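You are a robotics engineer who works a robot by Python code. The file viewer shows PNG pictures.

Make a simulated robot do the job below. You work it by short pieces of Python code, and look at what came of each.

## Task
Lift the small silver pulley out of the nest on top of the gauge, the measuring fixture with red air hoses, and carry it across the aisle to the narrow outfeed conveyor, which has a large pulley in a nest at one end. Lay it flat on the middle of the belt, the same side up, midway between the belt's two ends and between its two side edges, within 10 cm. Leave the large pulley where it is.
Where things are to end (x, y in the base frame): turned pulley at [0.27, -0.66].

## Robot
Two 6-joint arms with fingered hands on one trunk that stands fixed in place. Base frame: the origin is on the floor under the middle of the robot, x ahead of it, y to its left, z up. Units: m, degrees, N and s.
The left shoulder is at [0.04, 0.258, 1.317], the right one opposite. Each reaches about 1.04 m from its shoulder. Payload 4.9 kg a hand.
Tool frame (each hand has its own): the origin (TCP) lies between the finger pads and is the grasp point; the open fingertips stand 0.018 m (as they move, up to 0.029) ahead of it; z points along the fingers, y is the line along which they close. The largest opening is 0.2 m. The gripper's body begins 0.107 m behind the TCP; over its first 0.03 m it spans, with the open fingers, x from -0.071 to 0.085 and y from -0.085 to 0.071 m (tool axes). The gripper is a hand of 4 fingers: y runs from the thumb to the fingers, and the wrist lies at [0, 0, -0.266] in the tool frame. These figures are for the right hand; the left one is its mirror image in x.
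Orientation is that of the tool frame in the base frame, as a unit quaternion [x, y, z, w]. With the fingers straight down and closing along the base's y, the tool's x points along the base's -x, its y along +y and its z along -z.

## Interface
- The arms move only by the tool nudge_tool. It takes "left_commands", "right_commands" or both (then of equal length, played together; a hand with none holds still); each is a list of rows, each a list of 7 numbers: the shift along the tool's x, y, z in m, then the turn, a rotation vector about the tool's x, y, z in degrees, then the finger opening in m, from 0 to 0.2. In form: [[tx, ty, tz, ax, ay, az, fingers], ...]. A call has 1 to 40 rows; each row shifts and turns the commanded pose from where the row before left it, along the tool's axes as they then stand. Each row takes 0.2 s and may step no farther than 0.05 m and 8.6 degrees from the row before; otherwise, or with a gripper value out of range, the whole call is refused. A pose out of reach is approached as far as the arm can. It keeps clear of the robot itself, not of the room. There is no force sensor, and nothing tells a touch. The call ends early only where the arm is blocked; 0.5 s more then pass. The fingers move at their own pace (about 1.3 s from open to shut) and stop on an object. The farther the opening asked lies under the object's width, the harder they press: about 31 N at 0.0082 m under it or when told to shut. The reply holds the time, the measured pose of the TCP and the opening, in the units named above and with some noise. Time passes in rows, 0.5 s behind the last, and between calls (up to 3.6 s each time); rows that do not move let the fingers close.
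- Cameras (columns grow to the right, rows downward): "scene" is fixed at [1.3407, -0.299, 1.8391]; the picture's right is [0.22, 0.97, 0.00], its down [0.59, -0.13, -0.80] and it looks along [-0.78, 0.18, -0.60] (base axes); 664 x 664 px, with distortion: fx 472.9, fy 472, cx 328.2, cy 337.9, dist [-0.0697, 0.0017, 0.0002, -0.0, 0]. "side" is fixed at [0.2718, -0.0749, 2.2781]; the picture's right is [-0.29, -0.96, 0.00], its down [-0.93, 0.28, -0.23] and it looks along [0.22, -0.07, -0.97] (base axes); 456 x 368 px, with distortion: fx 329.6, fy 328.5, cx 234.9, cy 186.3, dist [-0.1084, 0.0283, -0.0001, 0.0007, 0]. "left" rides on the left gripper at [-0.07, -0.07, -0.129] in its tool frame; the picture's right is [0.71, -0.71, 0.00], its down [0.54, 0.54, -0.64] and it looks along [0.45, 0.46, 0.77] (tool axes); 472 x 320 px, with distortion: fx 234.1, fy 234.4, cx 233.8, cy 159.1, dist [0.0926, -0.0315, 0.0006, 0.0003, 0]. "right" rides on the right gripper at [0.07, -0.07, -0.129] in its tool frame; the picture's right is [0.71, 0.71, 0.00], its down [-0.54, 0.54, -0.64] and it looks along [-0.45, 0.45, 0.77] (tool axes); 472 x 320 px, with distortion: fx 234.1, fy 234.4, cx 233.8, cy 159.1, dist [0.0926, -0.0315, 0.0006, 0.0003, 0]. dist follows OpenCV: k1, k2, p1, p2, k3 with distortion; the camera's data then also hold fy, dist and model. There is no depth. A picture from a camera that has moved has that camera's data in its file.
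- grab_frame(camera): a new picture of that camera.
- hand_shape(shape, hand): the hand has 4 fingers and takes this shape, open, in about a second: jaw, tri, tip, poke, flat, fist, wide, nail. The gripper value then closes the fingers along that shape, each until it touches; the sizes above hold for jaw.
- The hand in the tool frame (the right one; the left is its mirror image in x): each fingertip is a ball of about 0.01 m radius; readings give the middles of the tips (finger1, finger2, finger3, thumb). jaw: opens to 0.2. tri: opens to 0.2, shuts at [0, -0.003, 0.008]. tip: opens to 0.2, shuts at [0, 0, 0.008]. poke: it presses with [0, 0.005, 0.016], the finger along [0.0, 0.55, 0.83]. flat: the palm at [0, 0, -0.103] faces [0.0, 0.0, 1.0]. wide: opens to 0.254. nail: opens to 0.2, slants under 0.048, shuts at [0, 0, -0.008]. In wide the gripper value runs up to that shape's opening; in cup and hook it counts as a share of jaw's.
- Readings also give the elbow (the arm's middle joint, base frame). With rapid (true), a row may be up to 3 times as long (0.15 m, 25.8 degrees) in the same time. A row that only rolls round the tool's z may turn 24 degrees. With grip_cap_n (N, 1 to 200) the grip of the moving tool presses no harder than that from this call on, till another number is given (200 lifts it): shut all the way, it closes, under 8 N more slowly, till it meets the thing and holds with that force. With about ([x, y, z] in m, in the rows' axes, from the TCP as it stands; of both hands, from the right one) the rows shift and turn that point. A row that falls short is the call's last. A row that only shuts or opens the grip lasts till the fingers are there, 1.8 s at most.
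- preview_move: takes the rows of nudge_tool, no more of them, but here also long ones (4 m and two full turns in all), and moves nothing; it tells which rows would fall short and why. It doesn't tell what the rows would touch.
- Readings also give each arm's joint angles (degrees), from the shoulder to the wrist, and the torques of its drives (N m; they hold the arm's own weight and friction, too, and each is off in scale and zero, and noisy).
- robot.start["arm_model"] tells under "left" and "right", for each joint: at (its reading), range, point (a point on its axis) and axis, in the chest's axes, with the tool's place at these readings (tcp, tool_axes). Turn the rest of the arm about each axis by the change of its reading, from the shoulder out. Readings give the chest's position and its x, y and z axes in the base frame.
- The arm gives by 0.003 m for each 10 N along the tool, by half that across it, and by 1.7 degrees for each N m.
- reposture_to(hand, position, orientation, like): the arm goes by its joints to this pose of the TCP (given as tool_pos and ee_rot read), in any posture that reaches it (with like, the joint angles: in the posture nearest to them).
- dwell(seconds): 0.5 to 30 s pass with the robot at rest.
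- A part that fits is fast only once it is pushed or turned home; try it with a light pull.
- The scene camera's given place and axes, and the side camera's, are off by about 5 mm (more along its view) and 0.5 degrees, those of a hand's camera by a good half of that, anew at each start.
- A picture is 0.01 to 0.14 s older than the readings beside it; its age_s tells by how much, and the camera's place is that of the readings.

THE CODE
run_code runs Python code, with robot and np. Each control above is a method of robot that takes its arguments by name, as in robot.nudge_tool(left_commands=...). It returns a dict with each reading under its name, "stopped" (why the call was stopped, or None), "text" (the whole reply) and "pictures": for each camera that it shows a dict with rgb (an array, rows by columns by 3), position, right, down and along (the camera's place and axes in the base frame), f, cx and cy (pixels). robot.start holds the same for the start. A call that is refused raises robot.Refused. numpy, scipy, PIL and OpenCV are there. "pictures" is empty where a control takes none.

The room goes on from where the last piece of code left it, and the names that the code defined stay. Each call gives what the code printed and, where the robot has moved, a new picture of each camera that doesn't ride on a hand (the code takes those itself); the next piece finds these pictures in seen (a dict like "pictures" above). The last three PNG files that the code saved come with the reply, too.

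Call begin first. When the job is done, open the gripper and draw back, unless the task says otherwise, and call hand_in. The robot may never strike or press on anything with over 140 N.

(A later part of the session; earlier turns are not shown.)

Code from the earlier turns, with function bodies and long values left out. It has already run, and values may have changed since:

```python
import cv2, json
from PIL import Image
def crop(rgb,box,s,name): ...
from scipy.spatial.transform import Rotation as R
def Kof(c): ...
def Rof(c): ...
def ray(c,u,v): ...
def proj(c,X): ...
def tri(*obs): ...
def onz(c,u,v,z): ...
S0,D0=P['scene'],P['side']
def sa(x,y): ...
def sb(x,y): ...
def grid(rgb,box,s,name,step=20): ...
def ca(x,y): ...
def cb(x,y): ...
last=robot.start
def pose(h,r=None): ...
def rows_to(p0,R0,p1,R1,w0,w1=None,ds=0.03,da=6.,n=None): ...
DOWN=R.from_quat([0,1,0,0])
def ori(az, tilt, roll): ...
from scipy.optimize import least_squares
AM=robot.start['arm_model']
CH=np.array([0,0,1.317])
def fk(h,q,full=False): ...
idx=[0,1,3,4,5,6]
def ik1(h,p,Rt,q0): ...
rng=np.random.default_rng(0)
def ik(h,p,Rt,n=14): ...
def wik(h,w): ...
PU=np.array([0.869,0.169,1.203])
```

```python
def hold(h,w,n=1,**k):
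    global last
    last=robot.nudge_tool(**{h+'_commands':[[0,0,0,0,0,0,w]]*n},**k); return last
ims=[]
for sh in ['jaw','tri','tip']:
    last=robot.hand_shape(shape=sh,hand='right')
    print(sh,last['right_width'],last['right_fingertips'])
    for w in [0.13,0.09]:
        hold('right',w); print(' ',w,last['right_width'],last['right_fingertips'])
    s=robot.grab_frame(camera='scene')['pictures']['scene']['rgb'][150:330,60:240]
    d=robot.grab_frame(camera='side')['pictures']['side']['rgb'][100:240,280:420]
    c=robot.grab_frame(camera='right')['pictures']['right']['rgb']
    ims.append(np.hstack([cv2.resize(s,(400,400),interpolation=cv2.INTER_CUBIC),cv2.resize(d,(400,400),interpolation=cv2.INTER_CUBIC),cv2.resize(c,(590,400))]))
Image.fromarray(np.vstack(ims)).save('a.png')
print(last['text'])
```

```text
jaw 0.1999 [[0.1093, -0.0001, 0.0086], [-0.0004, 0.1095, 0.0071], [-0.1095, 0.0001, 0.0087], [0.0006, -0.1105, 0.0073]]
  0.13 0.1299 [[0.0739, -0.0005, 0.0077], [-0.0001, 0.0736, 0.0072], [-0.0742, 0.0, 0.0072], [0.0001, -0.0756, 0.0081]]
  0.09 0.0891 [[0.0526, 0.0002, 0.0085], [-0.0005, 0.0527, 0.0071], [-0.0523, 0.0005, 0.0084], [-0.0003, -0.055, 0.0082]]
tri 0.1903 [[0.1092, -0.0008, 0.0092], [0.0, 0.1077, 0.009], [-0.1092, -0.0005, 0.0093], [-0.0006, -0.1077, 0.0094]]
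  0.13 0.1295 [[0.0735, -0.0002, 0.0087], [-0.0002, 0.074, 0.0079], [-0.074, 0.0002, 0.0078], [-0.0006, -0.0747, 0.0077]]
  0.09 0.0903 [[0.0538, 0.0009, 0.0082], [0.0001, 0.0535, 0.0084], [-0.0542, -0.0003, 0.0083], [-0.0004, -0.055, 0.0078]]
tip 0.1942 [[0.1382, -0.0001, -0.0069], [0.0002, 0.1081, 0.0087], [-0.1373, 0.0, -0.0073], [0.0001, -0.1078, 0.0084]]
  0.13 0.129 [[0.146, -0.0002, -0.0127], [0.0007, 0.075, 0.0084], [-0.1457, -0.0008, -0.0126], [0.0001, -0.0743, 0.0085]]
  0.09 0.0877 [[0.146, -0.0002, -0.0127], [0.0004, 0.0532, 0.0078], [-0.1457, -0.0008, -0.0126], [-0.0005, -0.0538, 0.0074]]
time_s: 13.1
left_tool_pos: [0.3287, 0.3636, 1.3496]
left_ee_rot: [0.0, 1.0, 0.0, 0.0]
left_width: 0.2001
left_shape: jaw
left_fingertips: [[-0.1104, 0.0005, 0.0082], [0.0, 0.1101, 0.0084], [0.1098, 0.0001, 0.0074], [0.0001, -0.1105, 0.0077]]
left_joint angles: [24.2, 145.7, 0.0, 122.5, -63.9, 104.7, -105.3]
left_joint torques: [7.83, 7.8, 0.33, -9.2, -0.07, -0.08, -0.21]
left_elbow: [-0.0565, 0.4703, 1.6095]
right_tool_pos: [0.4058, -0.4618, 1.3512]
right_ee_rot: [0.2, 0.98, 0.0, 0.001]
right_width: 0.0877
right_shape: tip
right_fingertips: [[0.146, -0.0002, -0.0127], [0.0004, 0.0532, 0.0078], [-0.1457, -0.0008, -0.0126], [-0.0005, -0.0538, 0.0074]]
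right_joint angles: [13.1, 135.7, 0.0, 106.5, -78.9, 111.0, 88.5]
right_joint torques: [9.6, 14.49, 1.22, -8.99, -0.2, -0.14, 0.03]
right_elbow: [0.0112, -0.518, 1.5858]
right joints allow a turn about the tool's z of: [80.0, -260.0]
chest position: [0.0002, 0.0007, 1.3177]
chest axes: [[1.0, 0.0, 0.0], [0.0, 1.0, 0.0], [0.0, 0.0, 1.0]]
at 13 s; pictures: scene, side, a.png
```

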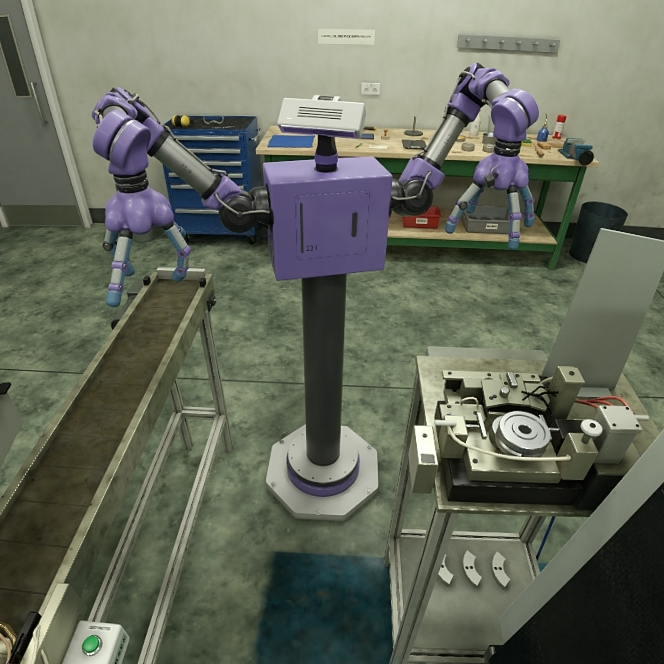

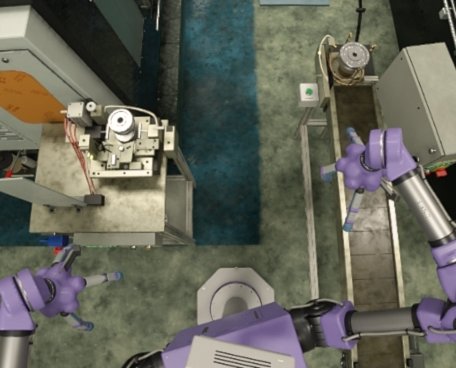

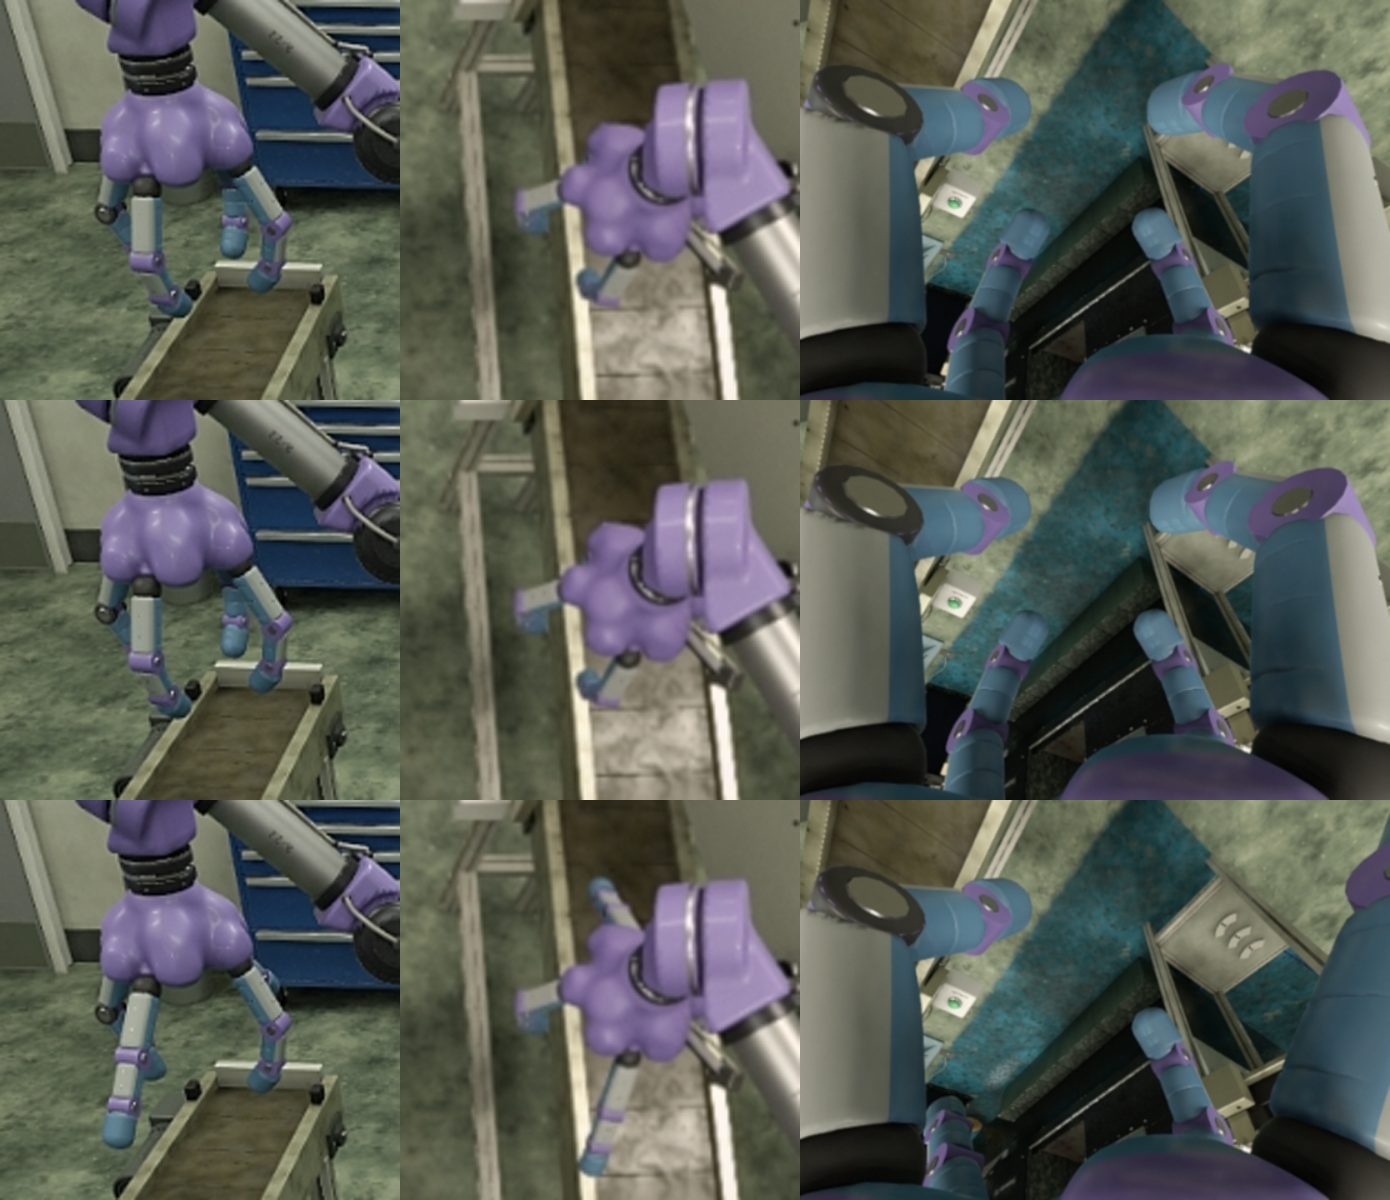

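```python
last=robot.hand_shape(shape='jaw',hand='right')
for roll in [135,45,-45,-135]:
    print(roll,'grasp',[np.round(q) for q in ik('left',PU,ori(-6,18,roll),10)])
for p,t in [([0.45,0.28,1.35],45),([0.55,0.22,1.40],45),([0.70,0.18,1.40],35),([0.78,0.17,1.36],25)]:
    sol=ik('left',p,ori(-6,t,135),10)
    print(p,t,[(np.round(q),np.round(fk('left',q,True)[2][3],2)) for q in sol])
```

```text
135 grasp [array([ 86.,  -6.,   0.,  28., 140., 118.,  95.]), array([  86.,   -6.,    0.,   28.,   39., -118.,   -5.])]
45 grasp [array([  86.,   -6.,    0.,   28.,   39., -118.,   85.])]
-45 grasp []
-135 grasp [array([  86.,   -6.,    0.,   28.,   39., -118.,  -95.]), array([ 86.,  -6.,   0.,  28., 140., 118.,   5.])]
[0.45, 0.28, 1.35] 45 []
[0.55, 0.22, 1.4] 45 []
[0.7, 0.18, 1.4] 35 []
[0.78, 0.17, 1.36] 25 []
at 14 s; pictures: scene, side
```

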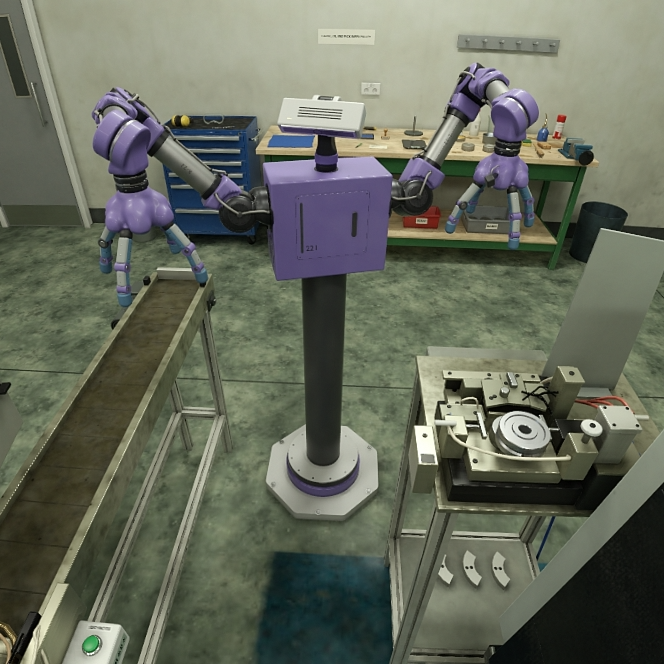

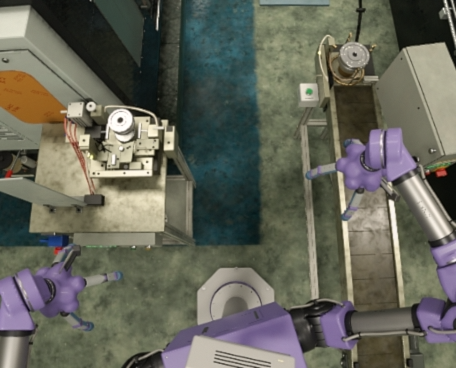

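```python
def axes0(h):
    m=AM[h]; Rm=np.eye(3); ax=[]
    for i in range(7):
        a=np.array(m['axis'][i],float)
        if i==2: ax.append(a); continue
        a/=np.linalg.norm(a); ax.append(Rm@a); Rm=Rm@cv2.Rodrigues(a*np.radians(-m['at'][i]))[0]
    return ax
AX={h:axes0(h) for h in AM}; Z0={h:fk(h,np.zeros(7),True) for h in AM}
def rot(a,t): return cv2.Rodrigues(np.array(a,float)*t)[0]
def sp1(w,u,v):
    u=u-w*(w@u); v=v-w*(w@v); return np.arctan2(w@np.cross(u,v),u@v)
def sp2(w1,w2,u,v):
    c=w1@w2; a=(c*(w2@u)-w1@v)/(c*c-1); b=(c*(w1@v)-w2@u)/(c*c-1); x=np.cross(w1,w2)
    g=(u@u-a*a-b*b-2*a*b*c)/(x@x)
    if g<0: return []
    return [(sp1(w1,z,v),sp1(w2,u,z)) for z in [a*w1+b*w2+s*np.sqrt(g)*x for s in (1,-1)]]
def aik(h,p,Rt,lim=True):
    ax=AX[h]; _,R0,pts=Z0[h]; Rm=Rt.as_matrix() if hasattr(Rt,'as_matrix') else Rt
    S,E,W=pts[1],pts[3],pts[5]; w=np.array(p)-0.2658*Rm[:,2]-S; d=np.linalg.norm(w)
    a=S-E;b=W-E; c=(a@a+b@b-d*d)/(2*np.linalg.norm(a)*np.linalg.norm(b))
    if abs(c)>1: return []
    t0=sp1(ax[3],b,a); out=[]; rg=np.array(AM[h]['range'])
    for t4 in (t0+np.arccos(c),t0-np.arccos(c)):
        u=E-S+rot(ax[3],t4)@b; u*=d/np.linalg.norm(u)
        for t1,t2 in sp2(ax[0],ax[1],u,w):
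            Rr=(rot(ax[0],t1)@rot(ax[1],t2)@rot(ax[3],t4)).T@Rm@R0.T
            for t5,t6 in sp2(ax[4],ax[5],ax[6],Rr@ax[6]):
                Rs=(rot(ax[4],t5)@rot(ax[5],t6)).T@Rr
                t7=sp1(ax[6],np.array([1.,0,0]),Rs@np.array([1.,0,0]))
                q=(np.degrees([t1,t2,0,t4,t5,t6,t7])+180)%360-180
                if not lim or (np.all(q>=rg[:,0]-1e-6) and np.all(q<=rg[:,1]+1e-6)): out.append(q)
    return out
print(aik('left',*pose('left')))
for p,t in [([0.45,0.28,1.2],60),([0.5,0.25,1.35],70),([0.6,0.22,1.38],60),([0.70,0.18,1.40],50),([0.78,0.17,1.36],35),([0.83,0.17,1.32],25),([0.86,0.169,1.27],20),(PU,18)]:
    print(p,t,[(np.round(q),np.round(fk('left',q,True)[2][3],2)) for q in aik('left',p,ori(-6,t,135))])
```

```text
[array([  24.2071,  145.5476,    0.    ,  122.5777,  -64.0991,  104.7298,
       -105.2023])]
[0.45, 0.28, 1.2] 60 []
[0.5, 0.25, 1.35] 70 []
[0.6, 0.22, 1.38] 60 []
[0.7, 0.18, 1.4] 50 []
[0.78, 0.17, 1.36] 35 [(array([  74.,   -8.,    0.,   76.,   63., -155.,   20.]), array([0.4 , 0.2 , 1.25])), (array([ 74.,  -8.,   0.,  76., 111., 155.,  68.]), array([0.4 , 0.2 , 1.25]))]
[0.83, 0.17, 1.32] 25 [(array([  83.,   -7.,    0.,   51.,   53., -141.,    9.]), array([0.41, 0.21, 1.31])), (array([ 83.,  -7.,   0.,  51., 125., 141.,  81.]), array([0.41, 0.21, 1.31]))]
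[0.86, 0.169, 1.27] 20 [(array([  90.,   -6.,    0.,   30.,   43., -125.,   -1.]), array([0.41, 0.22, 1.35])), (array([ 90.,  -6.,   0.,  30., 136., 125.,  92.]), array([0.41, 0.22, 1.35]))]
[0.869 0.169 1.203] 18 [(array([  86.,   -6.,    0.,   28.,   39., -118.,   -5.]), array([0.41, 0.22, 1.33])), (array([ 86.,  -6.,   0.,  28., 140., 118.,  95.]), array([0.41, 0.22, 1.33]))]
at 14 s; pictures: none, as the robot has not moved
```

```python
# machine edge from the two pictures
def plane(c,a,b):
    o,d1=ray(c,*a);_,d2=ray(c,*b);n=np.cross(d1,d2);return o,n/np.linalg.norm(n)
o,n=plane(S0,(503,640),(664,487))
for px in [(31,5),(80,57),(125,105)]:
    o2,d=ray(D0,*px); print('machine edge',o2+d*((o-o2)@n)/(d@n))
o,n=plane(S0,(499,617),(664,429))
for px in [(24,36),(93,97)]:
    o2,d=ray(D0,*px); print('machine edge2',o2+d*((o-o2)@n)/(d@n))
print('table',onz(D0,29,231,1.065),onz(D0,163,230,1.065),onz(D0,166,120,1.065),onz(D0,42,123,1.065))
RM=R.from_euler('z',-16.8,degrees=True)
def room(p): return RM.inv().apply(p)
for nme,p in [('corner',[0.464,0.138,1.065]),('guard',[0.643,0.4,1.477]),('pulley',PU),('target',[0.27,-0.66,0.93]),('post1',[0.804,0.2926,1.27]),('knob',[0.926,0.249,1.26]),('cyl',[0.94,0.278,1.27]),('bar',[0.66,0.124,1.178])]: print(nme,room(p))
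print('cabinet', [ (z,room(onz(*cb(500,190),z)),room(onz(*cb(660,622),z))) for z in (1.1,1.2,1.3)])
print('cab corner low',tri(ca(68,545),cb(385,340)))
```

```text
machine edge [1.0973 0.2683 1.5675]
machine edge [1.0824 0.2354 1.3279]
machine edge [1.0606 0.1897 0.9857]
machine edge2 [1.02   0.3089 1.5457]
machine edge2 [1.0059 0.2582 1.1918]
table [0.6104 0.6465 1.065 ] [0.4689 0.1431 1.065 ] [0.895  0.0263 1.065 ] [1.0423 0.5286 1.065 ]
corner [0.4043 0.2662 1.065 ]
guard [0.4999 0.5688 1.477 ]
pulley [0.7831 0.413  1.203 ]
target [ 0.4492 -0.5538  0.93  ]
post1 [0.6851 0.5125 1.27  ]
knob [0.8145 0.506  1.26  ]
cyl [0.8195 0.5378 1.27  ]
bar [0.596  0.3095 1.178 ]
cabinet [(1.1, array([ 1.1851, -0.7244,  1.1   ]), array([ 0.6923, -0.8173,  1.1   ])), (1.2, array([ 1.1085, -0.6623,  1.2   ]), array([ 0.6575, -0.7474,  1.2   ])), (1.3, array([ 1.0318, -0.6002,  1.3   ]), array([ 0.6226, -0.6774,  1.3   ]))]
cab corner low (array([ 0.7077, -0.6997,  1.2735]), [0.0192, 0.0192])
at 14 s; pictures: none, as the robot has not moved
```

```python
BOX={'table':([0.33,0.26,0],[0.86,0.85,1.08]),'gauge':([0.58,0.23,1.0],[0.86,0.60,1.21]),'posts':([0.66,0.48,1.0],[0.86,0.62,1.28]),
'guard':([0.48,0.56,1.0],[0.52,0.82,1.49]),'machine':([0.88,0.48,0],[2,2,1.8]),
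'conv':([-0.25,-0.66,0],[1.15,-0.45,0.96]),'cab':([0.55,-1.1,0.8],[1.2,-0.66,1.35])}
def boxd(p,lo,hi): return np.linalg.norm(np.maximum(np.maximum(np.array(lo)-p,p-np.array(hi)),0),axis=-1)
def spheres(h,q,w=0.1):
    p,Rm,pts=fk(h,q,True); S,E,W=pts[1],pts[3],pts[5]
    Rj=np.eye(3)
    for i in (0,1,3,4): Rj=Rj@rot(AX[h][i],np.radians(q[i]))
    a6=Rj@AX[h][5]; a6=a6*np.sign(a6@Rm[:,2])*-1
    sp=[(E,0.075),((E+W)/2,0.05),(0.25*E+0.75*W,0.06),(W,0.06),(W+0.06*a6,0.06),(p-0.135*Rm[:,2],0.075)]
    sx=-1 if h=='left' else 1
    sp.append((p+Rm@np.array([0.07*sx,-0.07,-0.129]),0.025))
    for d in ([1,0],[0,1],[-1,0],[0,-1]):
        sp.append((p+Rm@np.array([d[0]*(w/2+.01),d[1]*(w/2+.01),0.008]),0.012))
        sp.append((p+Rm@np.array([d[0]*(w/4+.065),d[1]*(w/4+.065),-0.045]),0.015))
    return np.array([s[0] for s in sp]),np.array([s[1] for s in sp])
def clear(h,q,w=0.1):
    c,r=spheres(h,q,w); cr=room(c)
    ds={k:(boxd(cr,*b)-r).min() for k,b in BOX.items()}
    ds['trunk']=(boxd(c,[-0.14,-0.18,1.1],[0.14,0.18,1.65])-r).min()
    k=min(ds,key=ds.get); return ds[k],k
qL=np.array(last['left_joint angles'])
way=[qL]
def pick(sols,qp): return min(sols,key=lambda q:np.abs(q-qp).max())
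def q_from(h,arm,zdir,qp,roll7=None):
    # wrist joints that point the tool along zdir
    ax=AX[h]; Rr=(rot(ax[0],np.radians(arm[0]))@rot(ax[1],np.radians(arm[1]))@rot(ax[3],np.radians(arm[2])))
    z=np.array(zdir,float);z/=np.linalg.norm(z); z0=Z0[h][1][:,2]
    s=[np.array([arm[0],arm[1],0,arm[2],np.degrees(a),np.degrees(b),qp[6] if roll7 is None else roll7]) for a,b in sp2(ax[4],ax[5],z0,Rr.T@z)]
    return pick(s,qp) if s else None
for arm,z,r7 in [((35,110,120),(0,-0.2,-1),-80),((42,75,118),(0,-0.6,-1),-50),((45,40,115),(0.1,-1,-0.6),-20),((50,10,108),(0.5,-1,-0.4),10),((62,-8,92),(0.8,-0.5,-0.6),40)]:
    q=q_from('left',arm,z,way[-1],r7); print(q); way.append(q)
way.append(pick(aik('left',[0.76,0.17,1.38],ori(-6,42,135)),way[-1]))
for a,b in zip(way[:-1],way[1:]):
    cl=[clear('left',a+(b-a)*t) for t in np.linspace(0,1,9)]
    print(np.round(b),fk('left',b)[0],fk('left',b,True)[2][5],min(cl))
```

```text
[ 35.     110.       0.     120.     -94.1243 132.6184 -80.    ]
[  42.       75.        0.      118.     -109.5086  143.2634  -50.    ]
[  45.       40.        0.      115.     -114.079   124.8752  -20.    ]
[  50.       10.        0.      108.     -151.8532  118.4348   10.    ]
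[  62.       -8.        0.       92.       62.2783 -124.1421   40.    ]
[ 35. 110.   0. 120. -94. 133. -80.] [0.3227 0.3963 1.3391] [0.3228 0.4485 1.5996] (np.float64(0.16915461440837604), 'trunk')
[  42.   75.    0.  118. -110.  143.  -50.] [0.3741 0.3294 1.3151] [0.3741 0.4661 1.5429] (np.float64(0.12333338416887007), 'guard')
[  45.   40.    0.  115. -114.  125.  -20.] [0.4777 0.182  1.3416] [0.4551 0.409  1.4778] (np.float64(0.07380388341678484), 'guard')
[  50.   10.    0.  108. -152.  118.   10.] [0.6349 0.0832 1.3721] [0.5231 0.307  1.4616] (np.float64(0.023820029786724622), 'table')
[  62.   -8.    0.   92.   62. -124.   40.] [0.7755 0.0848 1.3733] [0.5853 0.2036 1.5158] (np.float64(0.0028475686701512487), 'table')
[  70.   -9.    0.   87.   61. -154.   18.] [0.76   0.17   1.3801] [0.5831 0.1886 1.5775] (np.float64(0.02060451071807011), 'table')
at 14 s; pictures: none, as the robot has not moved
```

```python
ux=RM.apply([1,0,0]); uy=RM.apply([0,1,0])
for s in [-0.08,0,0.04,0.08,0.12,0.16,0.2,0.3]:
    p=np.array([0.27,-0.66,0.945])+s*ux
    res=[]
    for az in range(-180,180,20):
        for t in range(0,91,2):
            if any(aik('right',p,ori(az,t,r)) for r in (0,90)): res.append((az,t));break
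    print(s,p,res)
print([ (np.round(q),np.round(fk('right',q,True)[2][3],2)) for q in aik('right',np.array([0.27,-0.66,0.945])+0.2*ux,ori(180,10,0))])
print([ (np.round(q),np.round(fk('right',q,True)[2][3],2)) for q in aik('right',np.array([0.27,-0.66,0.945]),ori(180,36,0))])
```

```text
-0.08 [ 0.1934 -0.6369  0.945 ] [(-180, 56), (-160, 58), (-140, 60), (-120, 66), (-100, 72), (-80, 82), (60, 90), (80, 80), (100, 70), (120, 64), (140, 60), (160, 56)]
0 [ 0.27  -0.66   0.945] [(-180, 40), (-160, 42), (-140, 48), (-120, 54), (-100, 66), (-80, 78), (60, 82), (80, 68), (100, 56), (120, 48), (140, 42), (160, 40)]
0.04 [ 0.3083 -0.6716  0.945 ] [(-180, 32), (-160, 34), (-140, 40), (-120, 48), (-100, 60), (-80, 74), (-60, 88), (60, 76), (80, 60), (100, 48), (120, 40), (140, 34), (160, 32)]
0.08 [ 0.3466 -0.6831  0.945 ] [(-180, 24), (-160, 26), (-140, 30), (-120, 40), (-100, 52), (-80, 70), (-60, 86), (40, 86), (60, 70), (80, 52), (100, 38), (120, 30), (140, 26), (160, 24)]
0.12 [ 0.3849 -0.6947  0.945 ] [(-180, 16), (-160, 18), (-140, 20), (-120, 28), (-100, 44), (-80, 64), (-60, 82), (40, 82), (60, 62), (80, 42), (100, 28), (120, 20), (140, 16), (160, 16)]
0.16 [ 0.4232 -0.7062  0.945 ] [(-180, 8), (-160, 8), (-140, 10), (-120, 16), (-100, 30), (-80, 56), (-60, 78), (40, 74), (60, 50), (80, 26), (100, 14), (120, 10), (140, 8), (160, 6)]
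0.2 [ 0.4615 -0.7178  0.945 ] [(-180, 0), (-160, 0), (-140, 0), (-120, 0), (-100, 0), (-80, 0), (-60, 0), (-40, 0), (-20, 0), (0, 0), (20, 0), (40, 0), (60, 0), (80, 0), (100, 0), (120, 0), (140, 0), (160, 0)]
0.3 [ 0.5572 -0.7467  0.945 ] [(-180, 0), (-160, 0), (-140, 0), (-120, 0), (-100, 0), (-80, 0), (-60, 0), (-40, 0), (-20, 0), (0, 0), (20, 0), (40, 0), (60, 0), (80, 0), (100, 0), (120, 0), (140, 0), (160, 0)]
[(array([  21.,   60.,    0.,   71.,  108., -142.,  128.]), array([ 0.14, -0.58,  1.15])), (array([-47., 120.,   0.,  71., 151., -75.,  93.]), array([ 0.2 , -0.58,  1.42])), (array([ -47.,  120.,    0.,   71.,  -71.,   75., -129.]), array([ 0.2 , -0.58,  1.42]))]
[]
at 14 s; pictures: none, as the robot has not moved
```

```python
wayL=[qL]+[np.array(q,float) for q in [(35,110,0,120,-94,133,-80),(42,75,0,118,-110,135,-50),(46,45,0,118,-110,80,-30),(50,15,0,112,-90,15,-10),(55,0,0,104,55,-20,0),(64,-7,0,94,58,-90,10)]]
wayL.append(pick(aik('left',[0.76,0.17,1.40],ori(-6,45,135)),wayL[-1]))
def chk(h,way,w=0.1):
    for a,b in zip(way[:-1],way[1:]):
        cl=[clear(h,a+(b-a)*t,w) for t in np.linspace(0,1,13)]
        print(np.round(b),fk(h,b)[0],'wrist',fk(h,b,True)[2][5],min(cl))
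chk('left',wayL)
```

```text
[ 35. 110.   0. 120. -94. 133. -80.] [0.3209 0.3955 1.3392] wrist [0.3228 0.4485 1.5996] (np.float64(0.16915461440837604), 'trunk')
[  42.   75.    0.  118. -110.  135.  -50.] [0.4088 0.3328 1.3156] wrist [0.3741 0.4661 1.5429] (np.float64(0.10660858476555593), 'guard')
[  46.   45.    0.  118. -110.   80.  -30.] [0.5804 0.1958 1.4666] wrist [0.427  0.4104 1.4986] (np.float64(0.05692622428540947), 'guard')
[ 50.  15.   0. 112. -90.  15. -10.] [0.5851 0.2404 1.7114] wrist [0.4944 0.324  1.4761] (np.float64(0.038863635268411495), 'table')
[ 55.   0.   0. 104.  55. -20.   0.] [0.676  0.1978 1.7082] wrist [0.5376 0.2581 1.4895] (np.float64(-0.00027583659881359746), 'table')
[ 64.  -7.   0.  94.  58. -90.  10.] [0.7789 0.0529 1.5281] wrist [0.5666 0.2121 1.5407] (np.float64(-0.00027583659881359746), 'table')
[  71.   -9.    0.   88.   58. -151.   16.] [0.76   0.17   1.4001] wrist [0.5731 0.1897 1.588 ] (np.float64(0.0311701821705702), 'table')
at 14 s; pictures: none, as the robot has not moved
```

```python
wayL=[qL]+[np.array(q,float) for q in [(38,110,0,122,-94,130,-80),(50,75,0,122,-110,130,-50),(62,45,0,120,-110,80,-30),(68,15,0,112,-90,25,-10),(72,0,0,102,55,-30,0),(74,-7,0,92,58,-100,10)]]
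wayL.append(pick(aik('left',[0.78,0.17,1.42],ori(-6,45,135)),wayL[-1]))
chk('left',wayL)
def goq(h,q):
    global last
    p,Rm=fk(h,q)
    last=robot.reposture_to(hand=h,position=[float(x) for x in p],orientation=[float(x) for x in R.from_matrix(Rm).as_quat()],like=[float(x) for x in q])
    print(last['time_s'],last['stopped'],last[h+'_tool_pos'],last[h+'_joint angles'])
    return np.abs(np.array(last[h+'_joint angles'])-q).max()
hold('left',0.11)
for q in wayL[1:4]:
    if goq('left',q)>6: break
```

```text
[ 38. 110.   0. 122. -94. 130. -80.] [0.3245 0.3915 1.3457] wrist [0.3054 0.4367 1.6068] (np.float64(0.16915461440837604), 'trunk')
[  50.   75.    0.  122. -110.  130.  -50.] [0.4103 0.3175 1.3628] wrist [0.3268 0.4417 1.5823] (np.float64(0.13696749343111758), 'guard')
[  62.   45.    0.  120. -110.   80.  -30.] [0.5049 0.1848 1.6081] wrist [0.3513 0.4014 1.5974] (np.float64(0.09311531005383586), 'guard')
[ 68.  15.   0. 112. -90.  25. -10.] [0.4387 0.2035 1.845 ] wrist [0.423  0.324  1.6087] (np.float64(0.07143480337167925), 'table')
[ 72.   0.   0. 102.  55. -30.   0.] [0.5823 0.1728 1.8546] wrist [0.4791 0.2581 1.6251] (np.float64(0.07001594808562249), 'table')
[  74.   -7.    0.   92.   58. -100.   10.] [0.7525 0.0623 1.6034] wrist [0.5329 0.2104 1.6246] (np.float64(0.07882601647997715), 'table')
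[  75.   -8.    0.   81.   55. -146.   12.] [0.78   0.17   1.4201] wrist [0.5931 0.1897 1.608 ] (np.float64(0.09149593703037485), 'table')
18.8 None [0.3251, 0.3912, 1.3462] [38.2, 109.6, 0.0, 122.0, -94.3, 130.4, -79.9]
20.6 None [0.4101, 0.3189, 1.3635] [35.7, 104.7, 0.0, 122.0, -75.3, 96.8, -48.8]
at 21 s; pictures: scene, side
```

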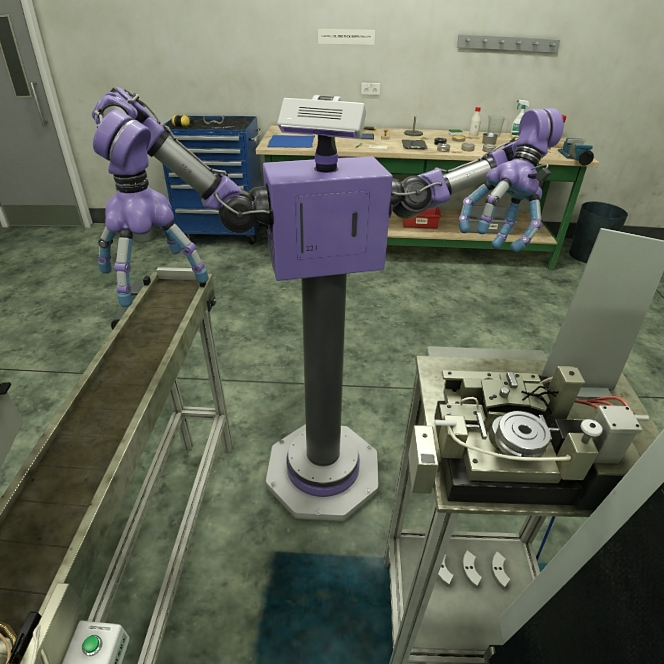

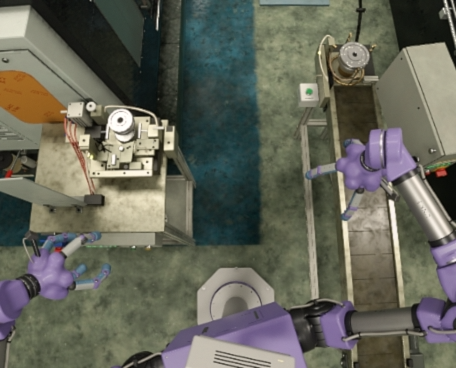

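```python
print(last['text'])
qn=np.array(last['left_joint angles'])
chk('left',[qn,wayL[3]])
p,Rm=fk('left',wayL[3]); alts=aik('left',p,Rm); print(alts)
for a in alts: chk('left',[qn,a])
```

```text
time_s: 20.6
left_tool_pos: [0.4101, 0.3189, 1.3635]
left_ee_rot: [-0.29, 0.911, -0.282, 0.083]
left_width: 0.1094
left_shape: jaw
left_fingertips: [[-0.0635, -0.0004, 0.0085], [-0.0005, 0.0639, 0.0076], [0.0636, 0.0003, 0.0083], [0.0007, -0.0658, 0.0083]]
left_joint angles: [35.7, 104.7, 0.0, 122.0, -75.3, 96.8, -48.8]
left_joint torques: [13.3, 11.01, 0.08, -5.32, 0.06, -0.59, -0.13]
left_elbow: [0.0124, 0.6164, 1.4137]
right_tool_pos: [0.4057, -0.4618, 1.3512]
right_ee_rot: [0.2, 0.98, 0.0, 0.001]
right_width: 0.1985
right_shape: jaw
right_fingertips: [[0.1101, -0.0004, 0.0081], [-0.0001, 0.1088, 0.0077], [-0.1091, 0.0002, 0.0081], [-0.0006, -0.1102, 0.0077]]
right_joint angles: [13.1, 135.7, 0.0, 106.5, -78.9, 111.0, 88.5]
right_joint torques: [9.48, 14.86, 0.82, -9.06, -0.14, -0.16, 0.12]
right_elbow: [0.0129, -0.5183, 1.5863]
chest position: [0.0001, 0.0006, 1.3177]
chest axes: [[1.0, 0.0, 0.0001], [0.0, 1.0, 0.0001], [-0.0001, -0.0001, 1.0]]
[  62.   45.    0.  120. -110.   80.  -30.] [0.5049 0.1848 1.6081] wrist [0.3513 0.4014 1.5974] (np.float64(0.08438295572856148), 'guard')
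[array([  22.0426,  134.9389,    0.    ,  120.0077, -116.4738,  -39.478 ,
         81.3266]), array([  22.0426,  134.9389,    0.    ,  120.0077,   43.1755,   39.4646,
       -119.0171]), array([  61.9838,   45.0533,    0.    ,  120.0077,  115.5707,  -79.9678,
       -164.4809]), array([  61.9838,   45.0533,    0.    ,  120.0077, -109.9408,   79.9545,
        -29.9894])]
[  22.  135.    0.  120. -116.  -39.   81.] [0.5048 0.1849 1.6081] wrist [0.3512 0.4015 1.5974] (np.float64(0.016958346676433672), 'guard')
[  22.  135.    0.  120.   43.   39. -119.] [0.5048 0.1848 1.6081] wrist [0.3512 0.4014 1.5973] (np.float64(0.13696491905927277), 'guard')
[  62.   45.    0.  120.  116.  -80. -164.] [0.5048 0.1849 1.6081] wrist [0.3512 0.4015 1.5973] (np.float64(0.13696491905927277), 'guard')
[  62.   45.    0.  120. -110.   80.  -30.] [0.5048 0.1849 1.608 ] wrist [0.3512 0.4015 1.5973] (np.float64(0.08441936800210974), 'guard')
at 21 s; pictures: none, as the robot has not moved
```

```python
for q in wayL[3:7]:
    if goq('left',q)>6: break
```

```text
25.7 None [0.5053, 0.1857, 1.608] [22.0, 135.1, 0.0, 119.9, -116.4, -39.6, 81.3]
at 26 s; pictures: scene, side
```

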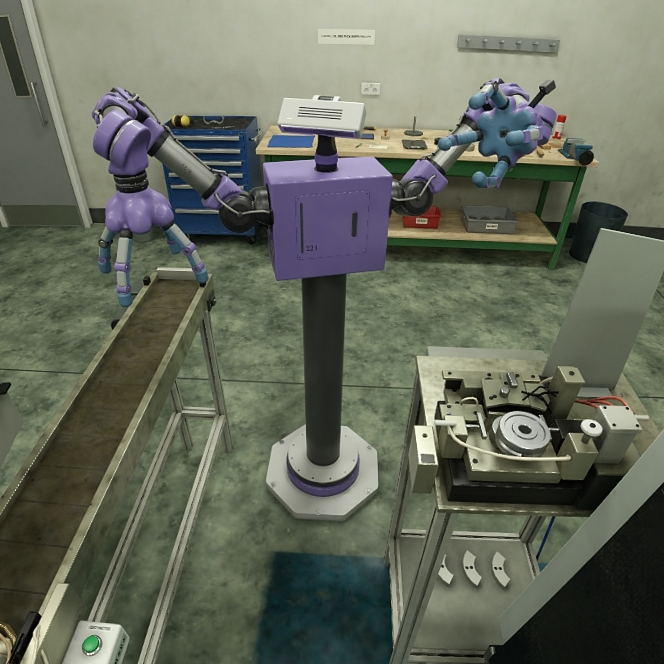

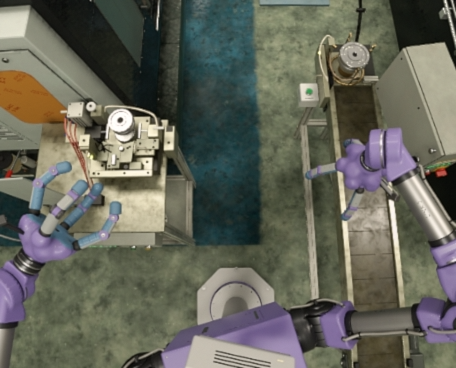

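```python
qn=np.array(last['left_joint angles'])
for tq in [(68,15,0,112,-90,-25,60),(70,10,0,112,-20,-30,40),(70,10,0,115,20,-30,20)]:
    tq=np.array(tq,float)
    p,Rm=fk('left',tq); alts=aik('left',p,Rm)
    p0=fk('left',qn)[0]
    for a in alts:
        chk('left',[qn,a])
        path=np.array([fk('left',qn+(a-qn)*t)[0] for t in np.linspace(0,1,21)]); u=(p-p0)/np.linalg.norm(p-p0)
        print('   dev',np.linalg.norm(np.cross(path-p0,u),axis=1).max(),'zmin',path[:,2].min())
```

```text
[ 68.  15.   0. 112. -90. -25.  60.] [0.3921 0.3913 1.8638] wrist [0.423  0.324  1.6086] (np.float64(0.07135878264925964), 'table')
   dev 0.043737489158871844 zmin 1.6085280103016506
[  68.   15.    0.  112.   77.   25. -133.] [0.392  0.3913 1.8638] wrist [0.4229 0.324  1.6086] (np.float64(0.07135878264925964), 'table')
   dev 0.12195831846051677 zmin 1.6085280103016506
[ 70.  10.   0. 112. -20. -30.  40.] [0.5024 0.3564 1.8659] wrist [0.417  0.3023 1.6202] (np.float64(0.0736637096459966), 'table')
   dev 0.14170104565235841 zmin 1.6085280103016506
[  70.   10.    0.  112.  145.   30. -155.] [0.5025 0.3564 1.8659] wrist [0.417  0.3024 1.6202] (np.float64(0.0736637096459966), 'table')
   dev 0.10951609745094647 zmin 1.6085280103016506
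[ 70.  10.   0. 115.  20. -30.  20.] [0.4924 0.2748 1.8671] wrist [0.3963 0.2989 1.6205] (np.float64(0.07368663410841435), 'table')
   dev 0.2112437066343039 zmin 1.6085280103016506
at 26 s; pictures: none, as the robot has not moved
```

```python
goq('left',np.array((70,10,0,112,-20,-30,40),float))
qn=np.array(last['left_joint angles'])
for tq in wayL[5:]:
    for a in aik('left',*fk('left',tq)): chk('left',[qn,a])
```

```text
Traceback (most recent call last):
  File "code17", line 2, in <module>
    goq('left',np.array((70,10,0,112,-20,-30,40),float))
    ~~~^^^^^^^^^^^^^^^^^^^^^^^^^^^^^^^^^^^^^^^^^^^^^^^^^
  File "code13", line 8, in goq
    last=robot.reposture_to(hand=h,position=[float(x) for x in p],orientation=[float(x) for x in R.from_matrix(Rm).as_quat()],like=[float(x) for x in q])
Refused: it found no way there; nothing moved
at 26 s; pictures: scene, side
```

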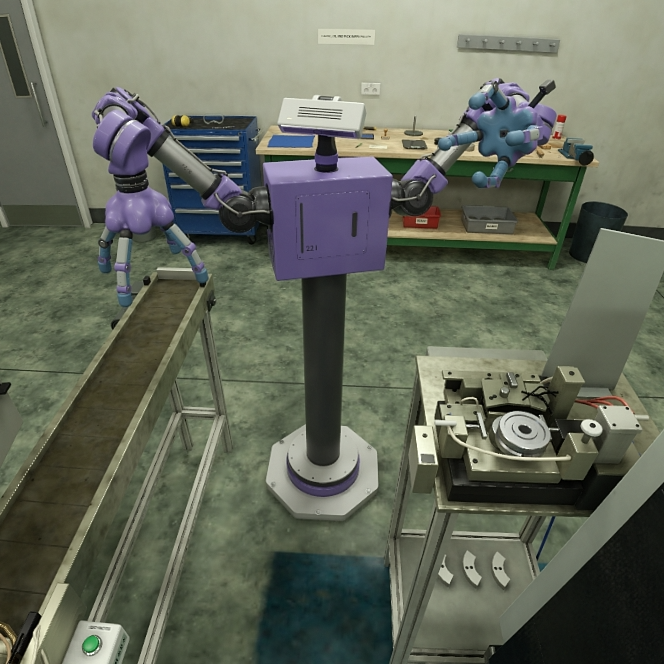

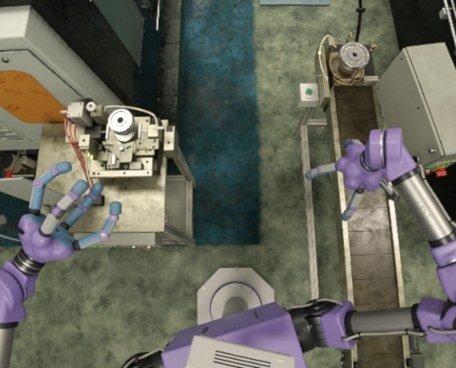

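```python
def prev(h,p,Rt,w=0.11):
    p0,R0=pose(h)
    if not hasattr(Rt,'as_matrix'): Rt=R.from_matrix(Rt)
    return robot.preview_move(**{h+'_commands':rows_to(p0,R0,p,Rt,w,n=1)})['text'].split('\n')[0]
for tq in [(70,10,0,112,-20,-30,40),(68,15,0,112,-90,-25,60),(62,45,0,120,-110,80,-30),(60,30,0,110,-90,-40,60),(74,-7,0,92,58,-100,10),(75,-8,0,81,55,-146,12),(40,20,0,110,-90,-40,60),(80,0,0,60,50,-100,0)]:
    print(tq,prev('left',*fk('left',np.array(tq,float))))
```

```text
(70, 10, 0, 112, -20, -30, 40) left hand would fall short: row 1 (row 1: joint 2 at its end (1 is at the shoulder); short by 0.136 m and 72.0 degrees; another posture of the arm reaches the last pose)
(68, 15, 0, 112, -90, -25, 60) left hand would fall short: row 1 (row 1: joint 2 at its end (1 is at the shoulder); short by 0.084 m and 31.0 degrees; another posture of the arm reaches the last pose)
(62, 45, 0, 120, -110, 80, -30) every row is in reach
(60, 30, 0, 110, -90, -40, 60) left hand would fall short: row 1 (row 1: joint 2 at its end (1 is at the shoulder); short by 0.016 m and 6.0 degrees; another posture of the arm reaches the last pose)
(74, -7, 0, 92, 58, -100, 10) left hand would fall short: row 1 (row 1: joint 2 at its end (1 is at the shoulder); short by 0.244 m and 156.0 degrees; another posture of the arm reaches the last pose)
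(75, -8, 0, 81, 55, -146, 12) left hand would fall short: row 1 (row 1: joint 2 at its end (1 is at the shoulder); short by 0.262 m and 133.0 degrees; another posture of the arm reaches the last pose)
(40, 20, 0, 110, -90, -40, 60) left hand would fall short: row 1 (row 1: joint 2 at its end (1 is at the shoulder); short by 0.061 m and 28.0 degrees; another posture of the arm reaches the last pose)
(80, 0, 0, 60, 50, -100, 0) left hand would fall short: row 1 (row 1: joint 2 at its end (1 is at the shoulder); short by 0.379 m and 150.0 degrees; another posture of the arm reaches the last pose)
at 26 s; pictures: scene, side
```

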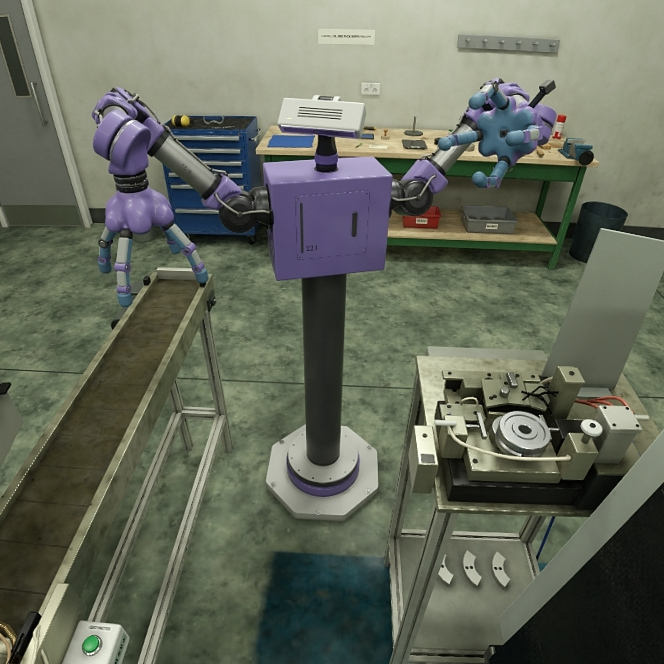

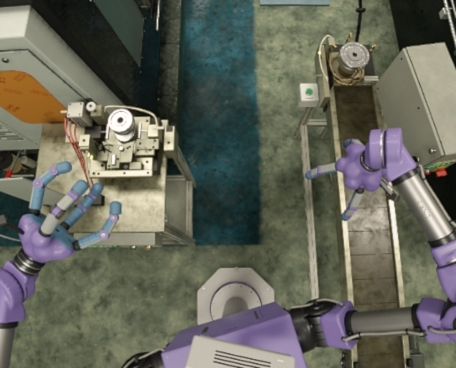

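```python
qn=np.array(last['left_joint angles'])
for tq in [(68,15,0,112,-90,-25,60),(80,20,0,110,-110,-40,80),(95,20,0,100,-116,-40,81)]:
    tq=np.array(tq,float)
    alts=aik('left',*fk('left',tq))
    for a in alts: chk('left',[qn,a])
    try:
        goq('left',tq); break
    except robot.Refused as e: print(tq,e)
```

```text
[ 68.  15.   0. 112. -90. -25.  60.] [0.3921 0.3913 1.8638] wrist [0.423  0.324  1.6086] (np.float64(0.07135878264925964), 'table')
[  68.   15.    0.  112.   77.   25. -133.] [0.392  0.3913 1.8638] wrist [0.4229 0.324  1.6086] (np.float64(0.07135878264925964), 'table')
[ 68.  15.   0. 112. -90. -25.  60.] it found no way there; nothing moved
[  80.   20.    0.  110. -110.  -40.   80.] [0.2127 0.4215 1.8935] wrist [0.3605 0.3497 1.6847] (np.float64(0.14138059094166977), 'table')
[  80.   20.    0.  110.   49.   40. -121.] [0.2127 0.4216 1.8935] wrist [0.3604 0.3497 1.6847] (np.float64(0.14138059094166977), 'table')
[  80.   20.    0.  110. -110.  -40.   80.] it found no way there; nothing moved
[  95.   20.    0.  100. -116.  -40.   81.] [0.141  0.4439 1.9588] wrist [0.3174 0.3731 1.7731] (np.float64(0.1601856382566692), 'guard')
[  95.   20.    0.  100.   43.   40. -120.] [0.1409 0.4439 1.9587] wrist [0.3174 0.3731 1.7731] (np.float64(0.1601856382566692), 'guard')
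[  95.   20.    0.  100. -116.  -40.   81.] it found no way there; nothing moved
at 26 s; pictures: scene, side
```

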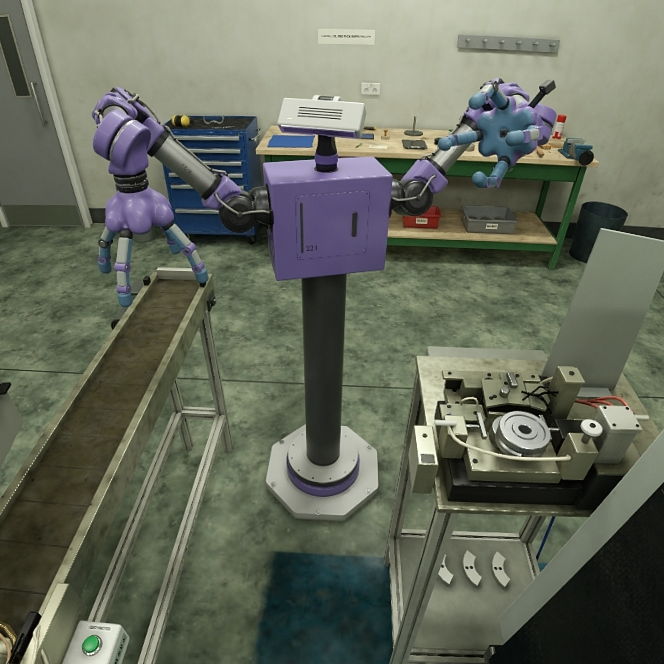

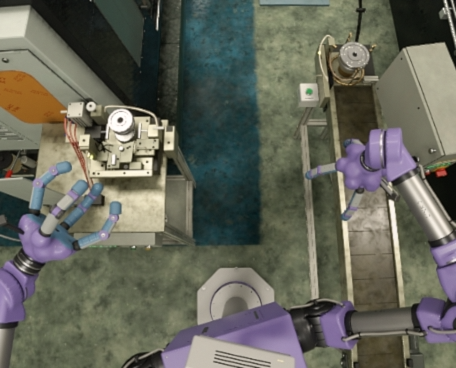

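```python
qn=np.array(last['left_joint angles'])
A=q_from('left',(10,125,128),(-0.1,-0.1,-1),np.array([0,0,0,0,-80,110,0.]),0)
B=q_from('left',(-5,100,128),(-0.2,-0.2,-1),A,0)
C=q_from('left',(0,65,128),(-0.1,-0.4,-1),B,0)
chk('left',[qn,A,B,C])
for a,b in [(qn,A),(A,B),(B,C)]:
    print('alts')
    for s in aik('left',*fk('left',b)): chk('left',[a,s]); print('    elbow',fk('left',s,True)[2][3])
```

```text
[ 10. 125.   0. 128. -77.  96.   0.] [0.3592 0.3579 1.2046] wrist [0.3856 0.3843 1.4676] (np.float64(-0.012), 'guard')
[  -5.  100.    0.  128. -100.   99.    0.] [0.3562 0.3586 1.0561] wrist [0.4074 0.4098 1.3117] (np.float64(-0.01127340429053901), 'table')
[   0.   65.    0.  128. -129.  118.    0.] [0.3819 0.2994 1.0063] wrist [0.4065 0.3977 1.2519] (np.float64(-0.015), 'table')
alts
[  10.  125.    0.  128.  161.  -96. -122.] [0.3592 0.3579 1.2047] wrist [0.3855 0.3842 1.4678] (np.float64(0.016065888345095047), 'guard')
    elbow [0.0351 0.5636 1.5337]
[ 10. 125.   0. 128. -77.  96.  -0.] [0.3592 0.3579 1.2047] wrist [0.3855 0.3842 1.4678] (np.float64(-0.012), 'guard')
    elbow [0.0351 0.5636 1.5337]
alts
[  -5.  100.    0.  128.  141.  -99. -119.] [0.3563 0.3586 1.0562] wrist [0.4074 0.4098 1.3119] (np.float64(-0.015), 'guard')
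    elbow [0.0783 0.6256 1.3787]
[  -5.  100.    0.  128. -100.   99.   -0.] [0.3562 0.3586 1.0562] wrist [0.4074 0.4098 1.3119] (np.float64(-0.011131783331899223), 'table')
    elbow [0.0783 0.6256 1.3787]
[   3.   80.    0.  128.  144. -125. -101.] [0.3563 0.3586 1.0562] wrist [0.4074 0.4098 1.3119] (np.float64(-0.015), 'guard')
    elbow [0.0766 0.6256 1.2543]
[   3.   80.    0.  128. -124.  125.   -9.] [0.3562 0.3586 1.0562] wrist [0.4074 0.4098 1.3119] (np.float64(-0.011127156714889272), 'table')
    elbow [0.0766 0.6256 1.2543]
alts
[ -20.  115.    0.  128.  139.  -60. -137.] [0.3819 0.2994 1.0065] wrist [0.4065 0.3977 1.2521] (np.float64(-0.01585882525641065), 'table')
    elbow [0.1249 0.5964 1.4535]
[-20. 115.   0. 128. -74.  60.  10.] [0.3818 0.2994 1.0064] wrist [0.4065 0.3977 1.2521] (np.float64(-0.015), 'table')
    elbow [0.1249 0.5964 1.4535]
[   0.   65.    0.  128.  131. -118. -100.] [0.3819 0.2995 1.0065] wrist [0.4064 0.3977 1.2521] (np.float64(-0.015695276554582055), 'table')
    elbow [0.0728 0.5964 1.1596]
[   0.   65.    0.  128. -129.  118.    0.] [0.3819 0.2995 1.0065] wrist [0.4065 0.3978 1.2521] (np.float64(-0.015), 'table')
    elbow [0.0728 0.5964 1.1596]
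at 26 s; pictures: none, as the robot has not moved
```

```python
def rows_path(poses,w,ds=0.045,da=8.):
    rows=[]
    for (p0,R0),(p1,R1) in zip(poses[:-1],poses[1:]): rows+=rows_to(p0,R0,p1,R1,w,ds=ds,da=da)
    return rows
def fkR(h,q):
    p,Rm=fk(h,q); return p,R.from_matrix(Rm)
qn=np.array(last['left_joint angles'])
M=np.array((48,90,0,122,-100,-35,70.)); E=np.array((70,20,0,114,-80,-35,60.))
chk('left',[qn,M,E])
for off in [-0.002,-0.001,0,0.001,0.002,0.003]:
  for lead in [(0.5,0.8),(0.5,)]:
    pm,Rm_=fkR('left',M)
    poses=[pose('left')]+[fkR('left',qn+(M-qn)*t) for t in lead]+[(pm+[0,off,0],Rm_)]+[fkR('left',M+(E-M)*t) for t in (0.25,0.5,0.75,1)]
    rows=rows_path(poses,0.11)
    print(off,lead,len(rows),robot.preview_move(left_commands=rows)['text'].split('\n')[0][:200])
```

```text
[  48.   90.    0.  122. -100.  -35.   70.] [0.3204 0.2896 1.8172] wrist [0.2993 0.4482 1.605 ] (np.float64(0.16293808183668407), 'trunk')
[ 70.  20.   0. 114. -80. -35.  60.] [0.3417 0.4349 1.8674] wrist [0.3931 0.3406 1.6243] (np.float64(0.09176993672295454), 'table')
-0.002 (0.5, 0.8) 21 left hand would fall short: row 19, 20, 21 (row 19: joint 2 at its end (1 is at the shoulder); short by 0.004 m and 3.0 degrees; another posture of the arm reaches the last pose)
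-0.002 (0.5,) 20 every row is in reach
-0.001 (0.5, 0.8) 21 every row is in reach
-0.001 (0.5,) 20 every row is in reach
0 (0.5, 0.8) 21 every row is in reach
0 (0.5,) 20 every row is in reach
0.001 (0.5, 0.8) 21 every row is in reach
0.001 (0.5,) 20 every row is in reach
0.002 (0.5, 0.8) 21 every row is in reach
0.002 (0.5,) 20 left hand would fall short: row 7 (row 7: the arm can't take that pose from this posture; short by 0.023 m and 5.0 degrees; another posture of the arm reaches the last pose)
0.003 (0.5, 0.8) 21 every row is in reach
0.003 (0.5,) 20 left hand would fall short: row 7 (row 7: the arm can't take that pose from this posture; short by 0.03 m and 6.0 degrees; another posture of the arm reaches the last pose)
at 26 s; pictures: scene, side
```

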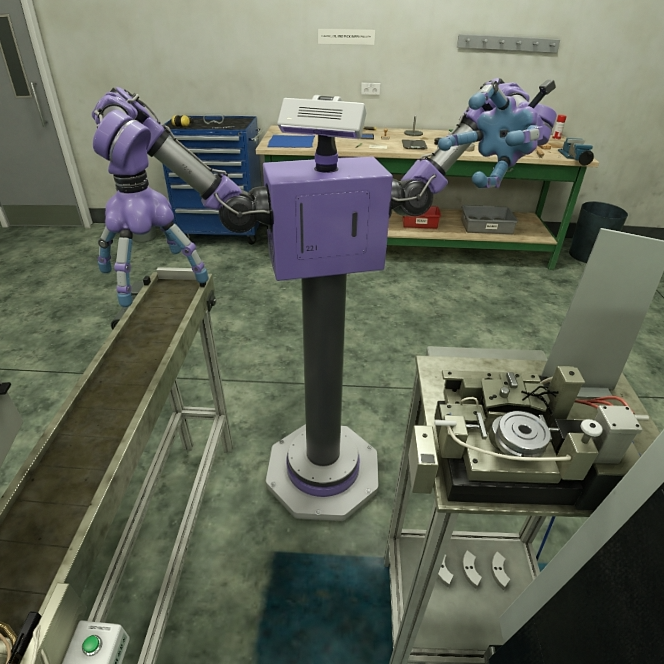

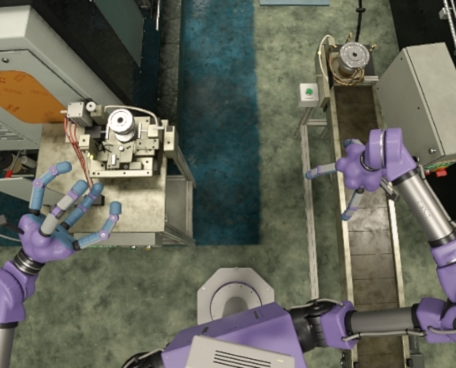

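```python
def run(h,rows,**k):
    global last
    for i in range(0,len(rows),40):
        last=robot.nudge_tool(**{h+'_commands':rows[i:i+40]},**k)
        if last['stopped']: break
    print(last['time_s'],'stopped',last['stopped'],last[h+'_tool_pos'],last[h+'_width'],last[h+'_joint angles'])
    extra=[l for l in last['text'].split('\n') if not l.startswith(('left_','right_','time_s','chest'))]
    if extra: print(extra)
poses=[pose('left')]+[fkR('left',qn+(M-qn)*t) for t in (0.5,0.8)]+[fkR('left',M)]+[fkR('left',M+(E-M)*t) for t in (0.25,0.5,0.75,1)]
run('left',rows_path(poses,0.11))
```

```text
30.3 stopped None [0.3423, 0.4347, 1.8693] 0.1094 [70.3, 19.6, 0.0, 113.9, -79.9, -34.6, 59.4]
["left joints allow a turn about the tool's z of: [230.0, -110.0]"]
at 30 s; pictures: scene, side
```

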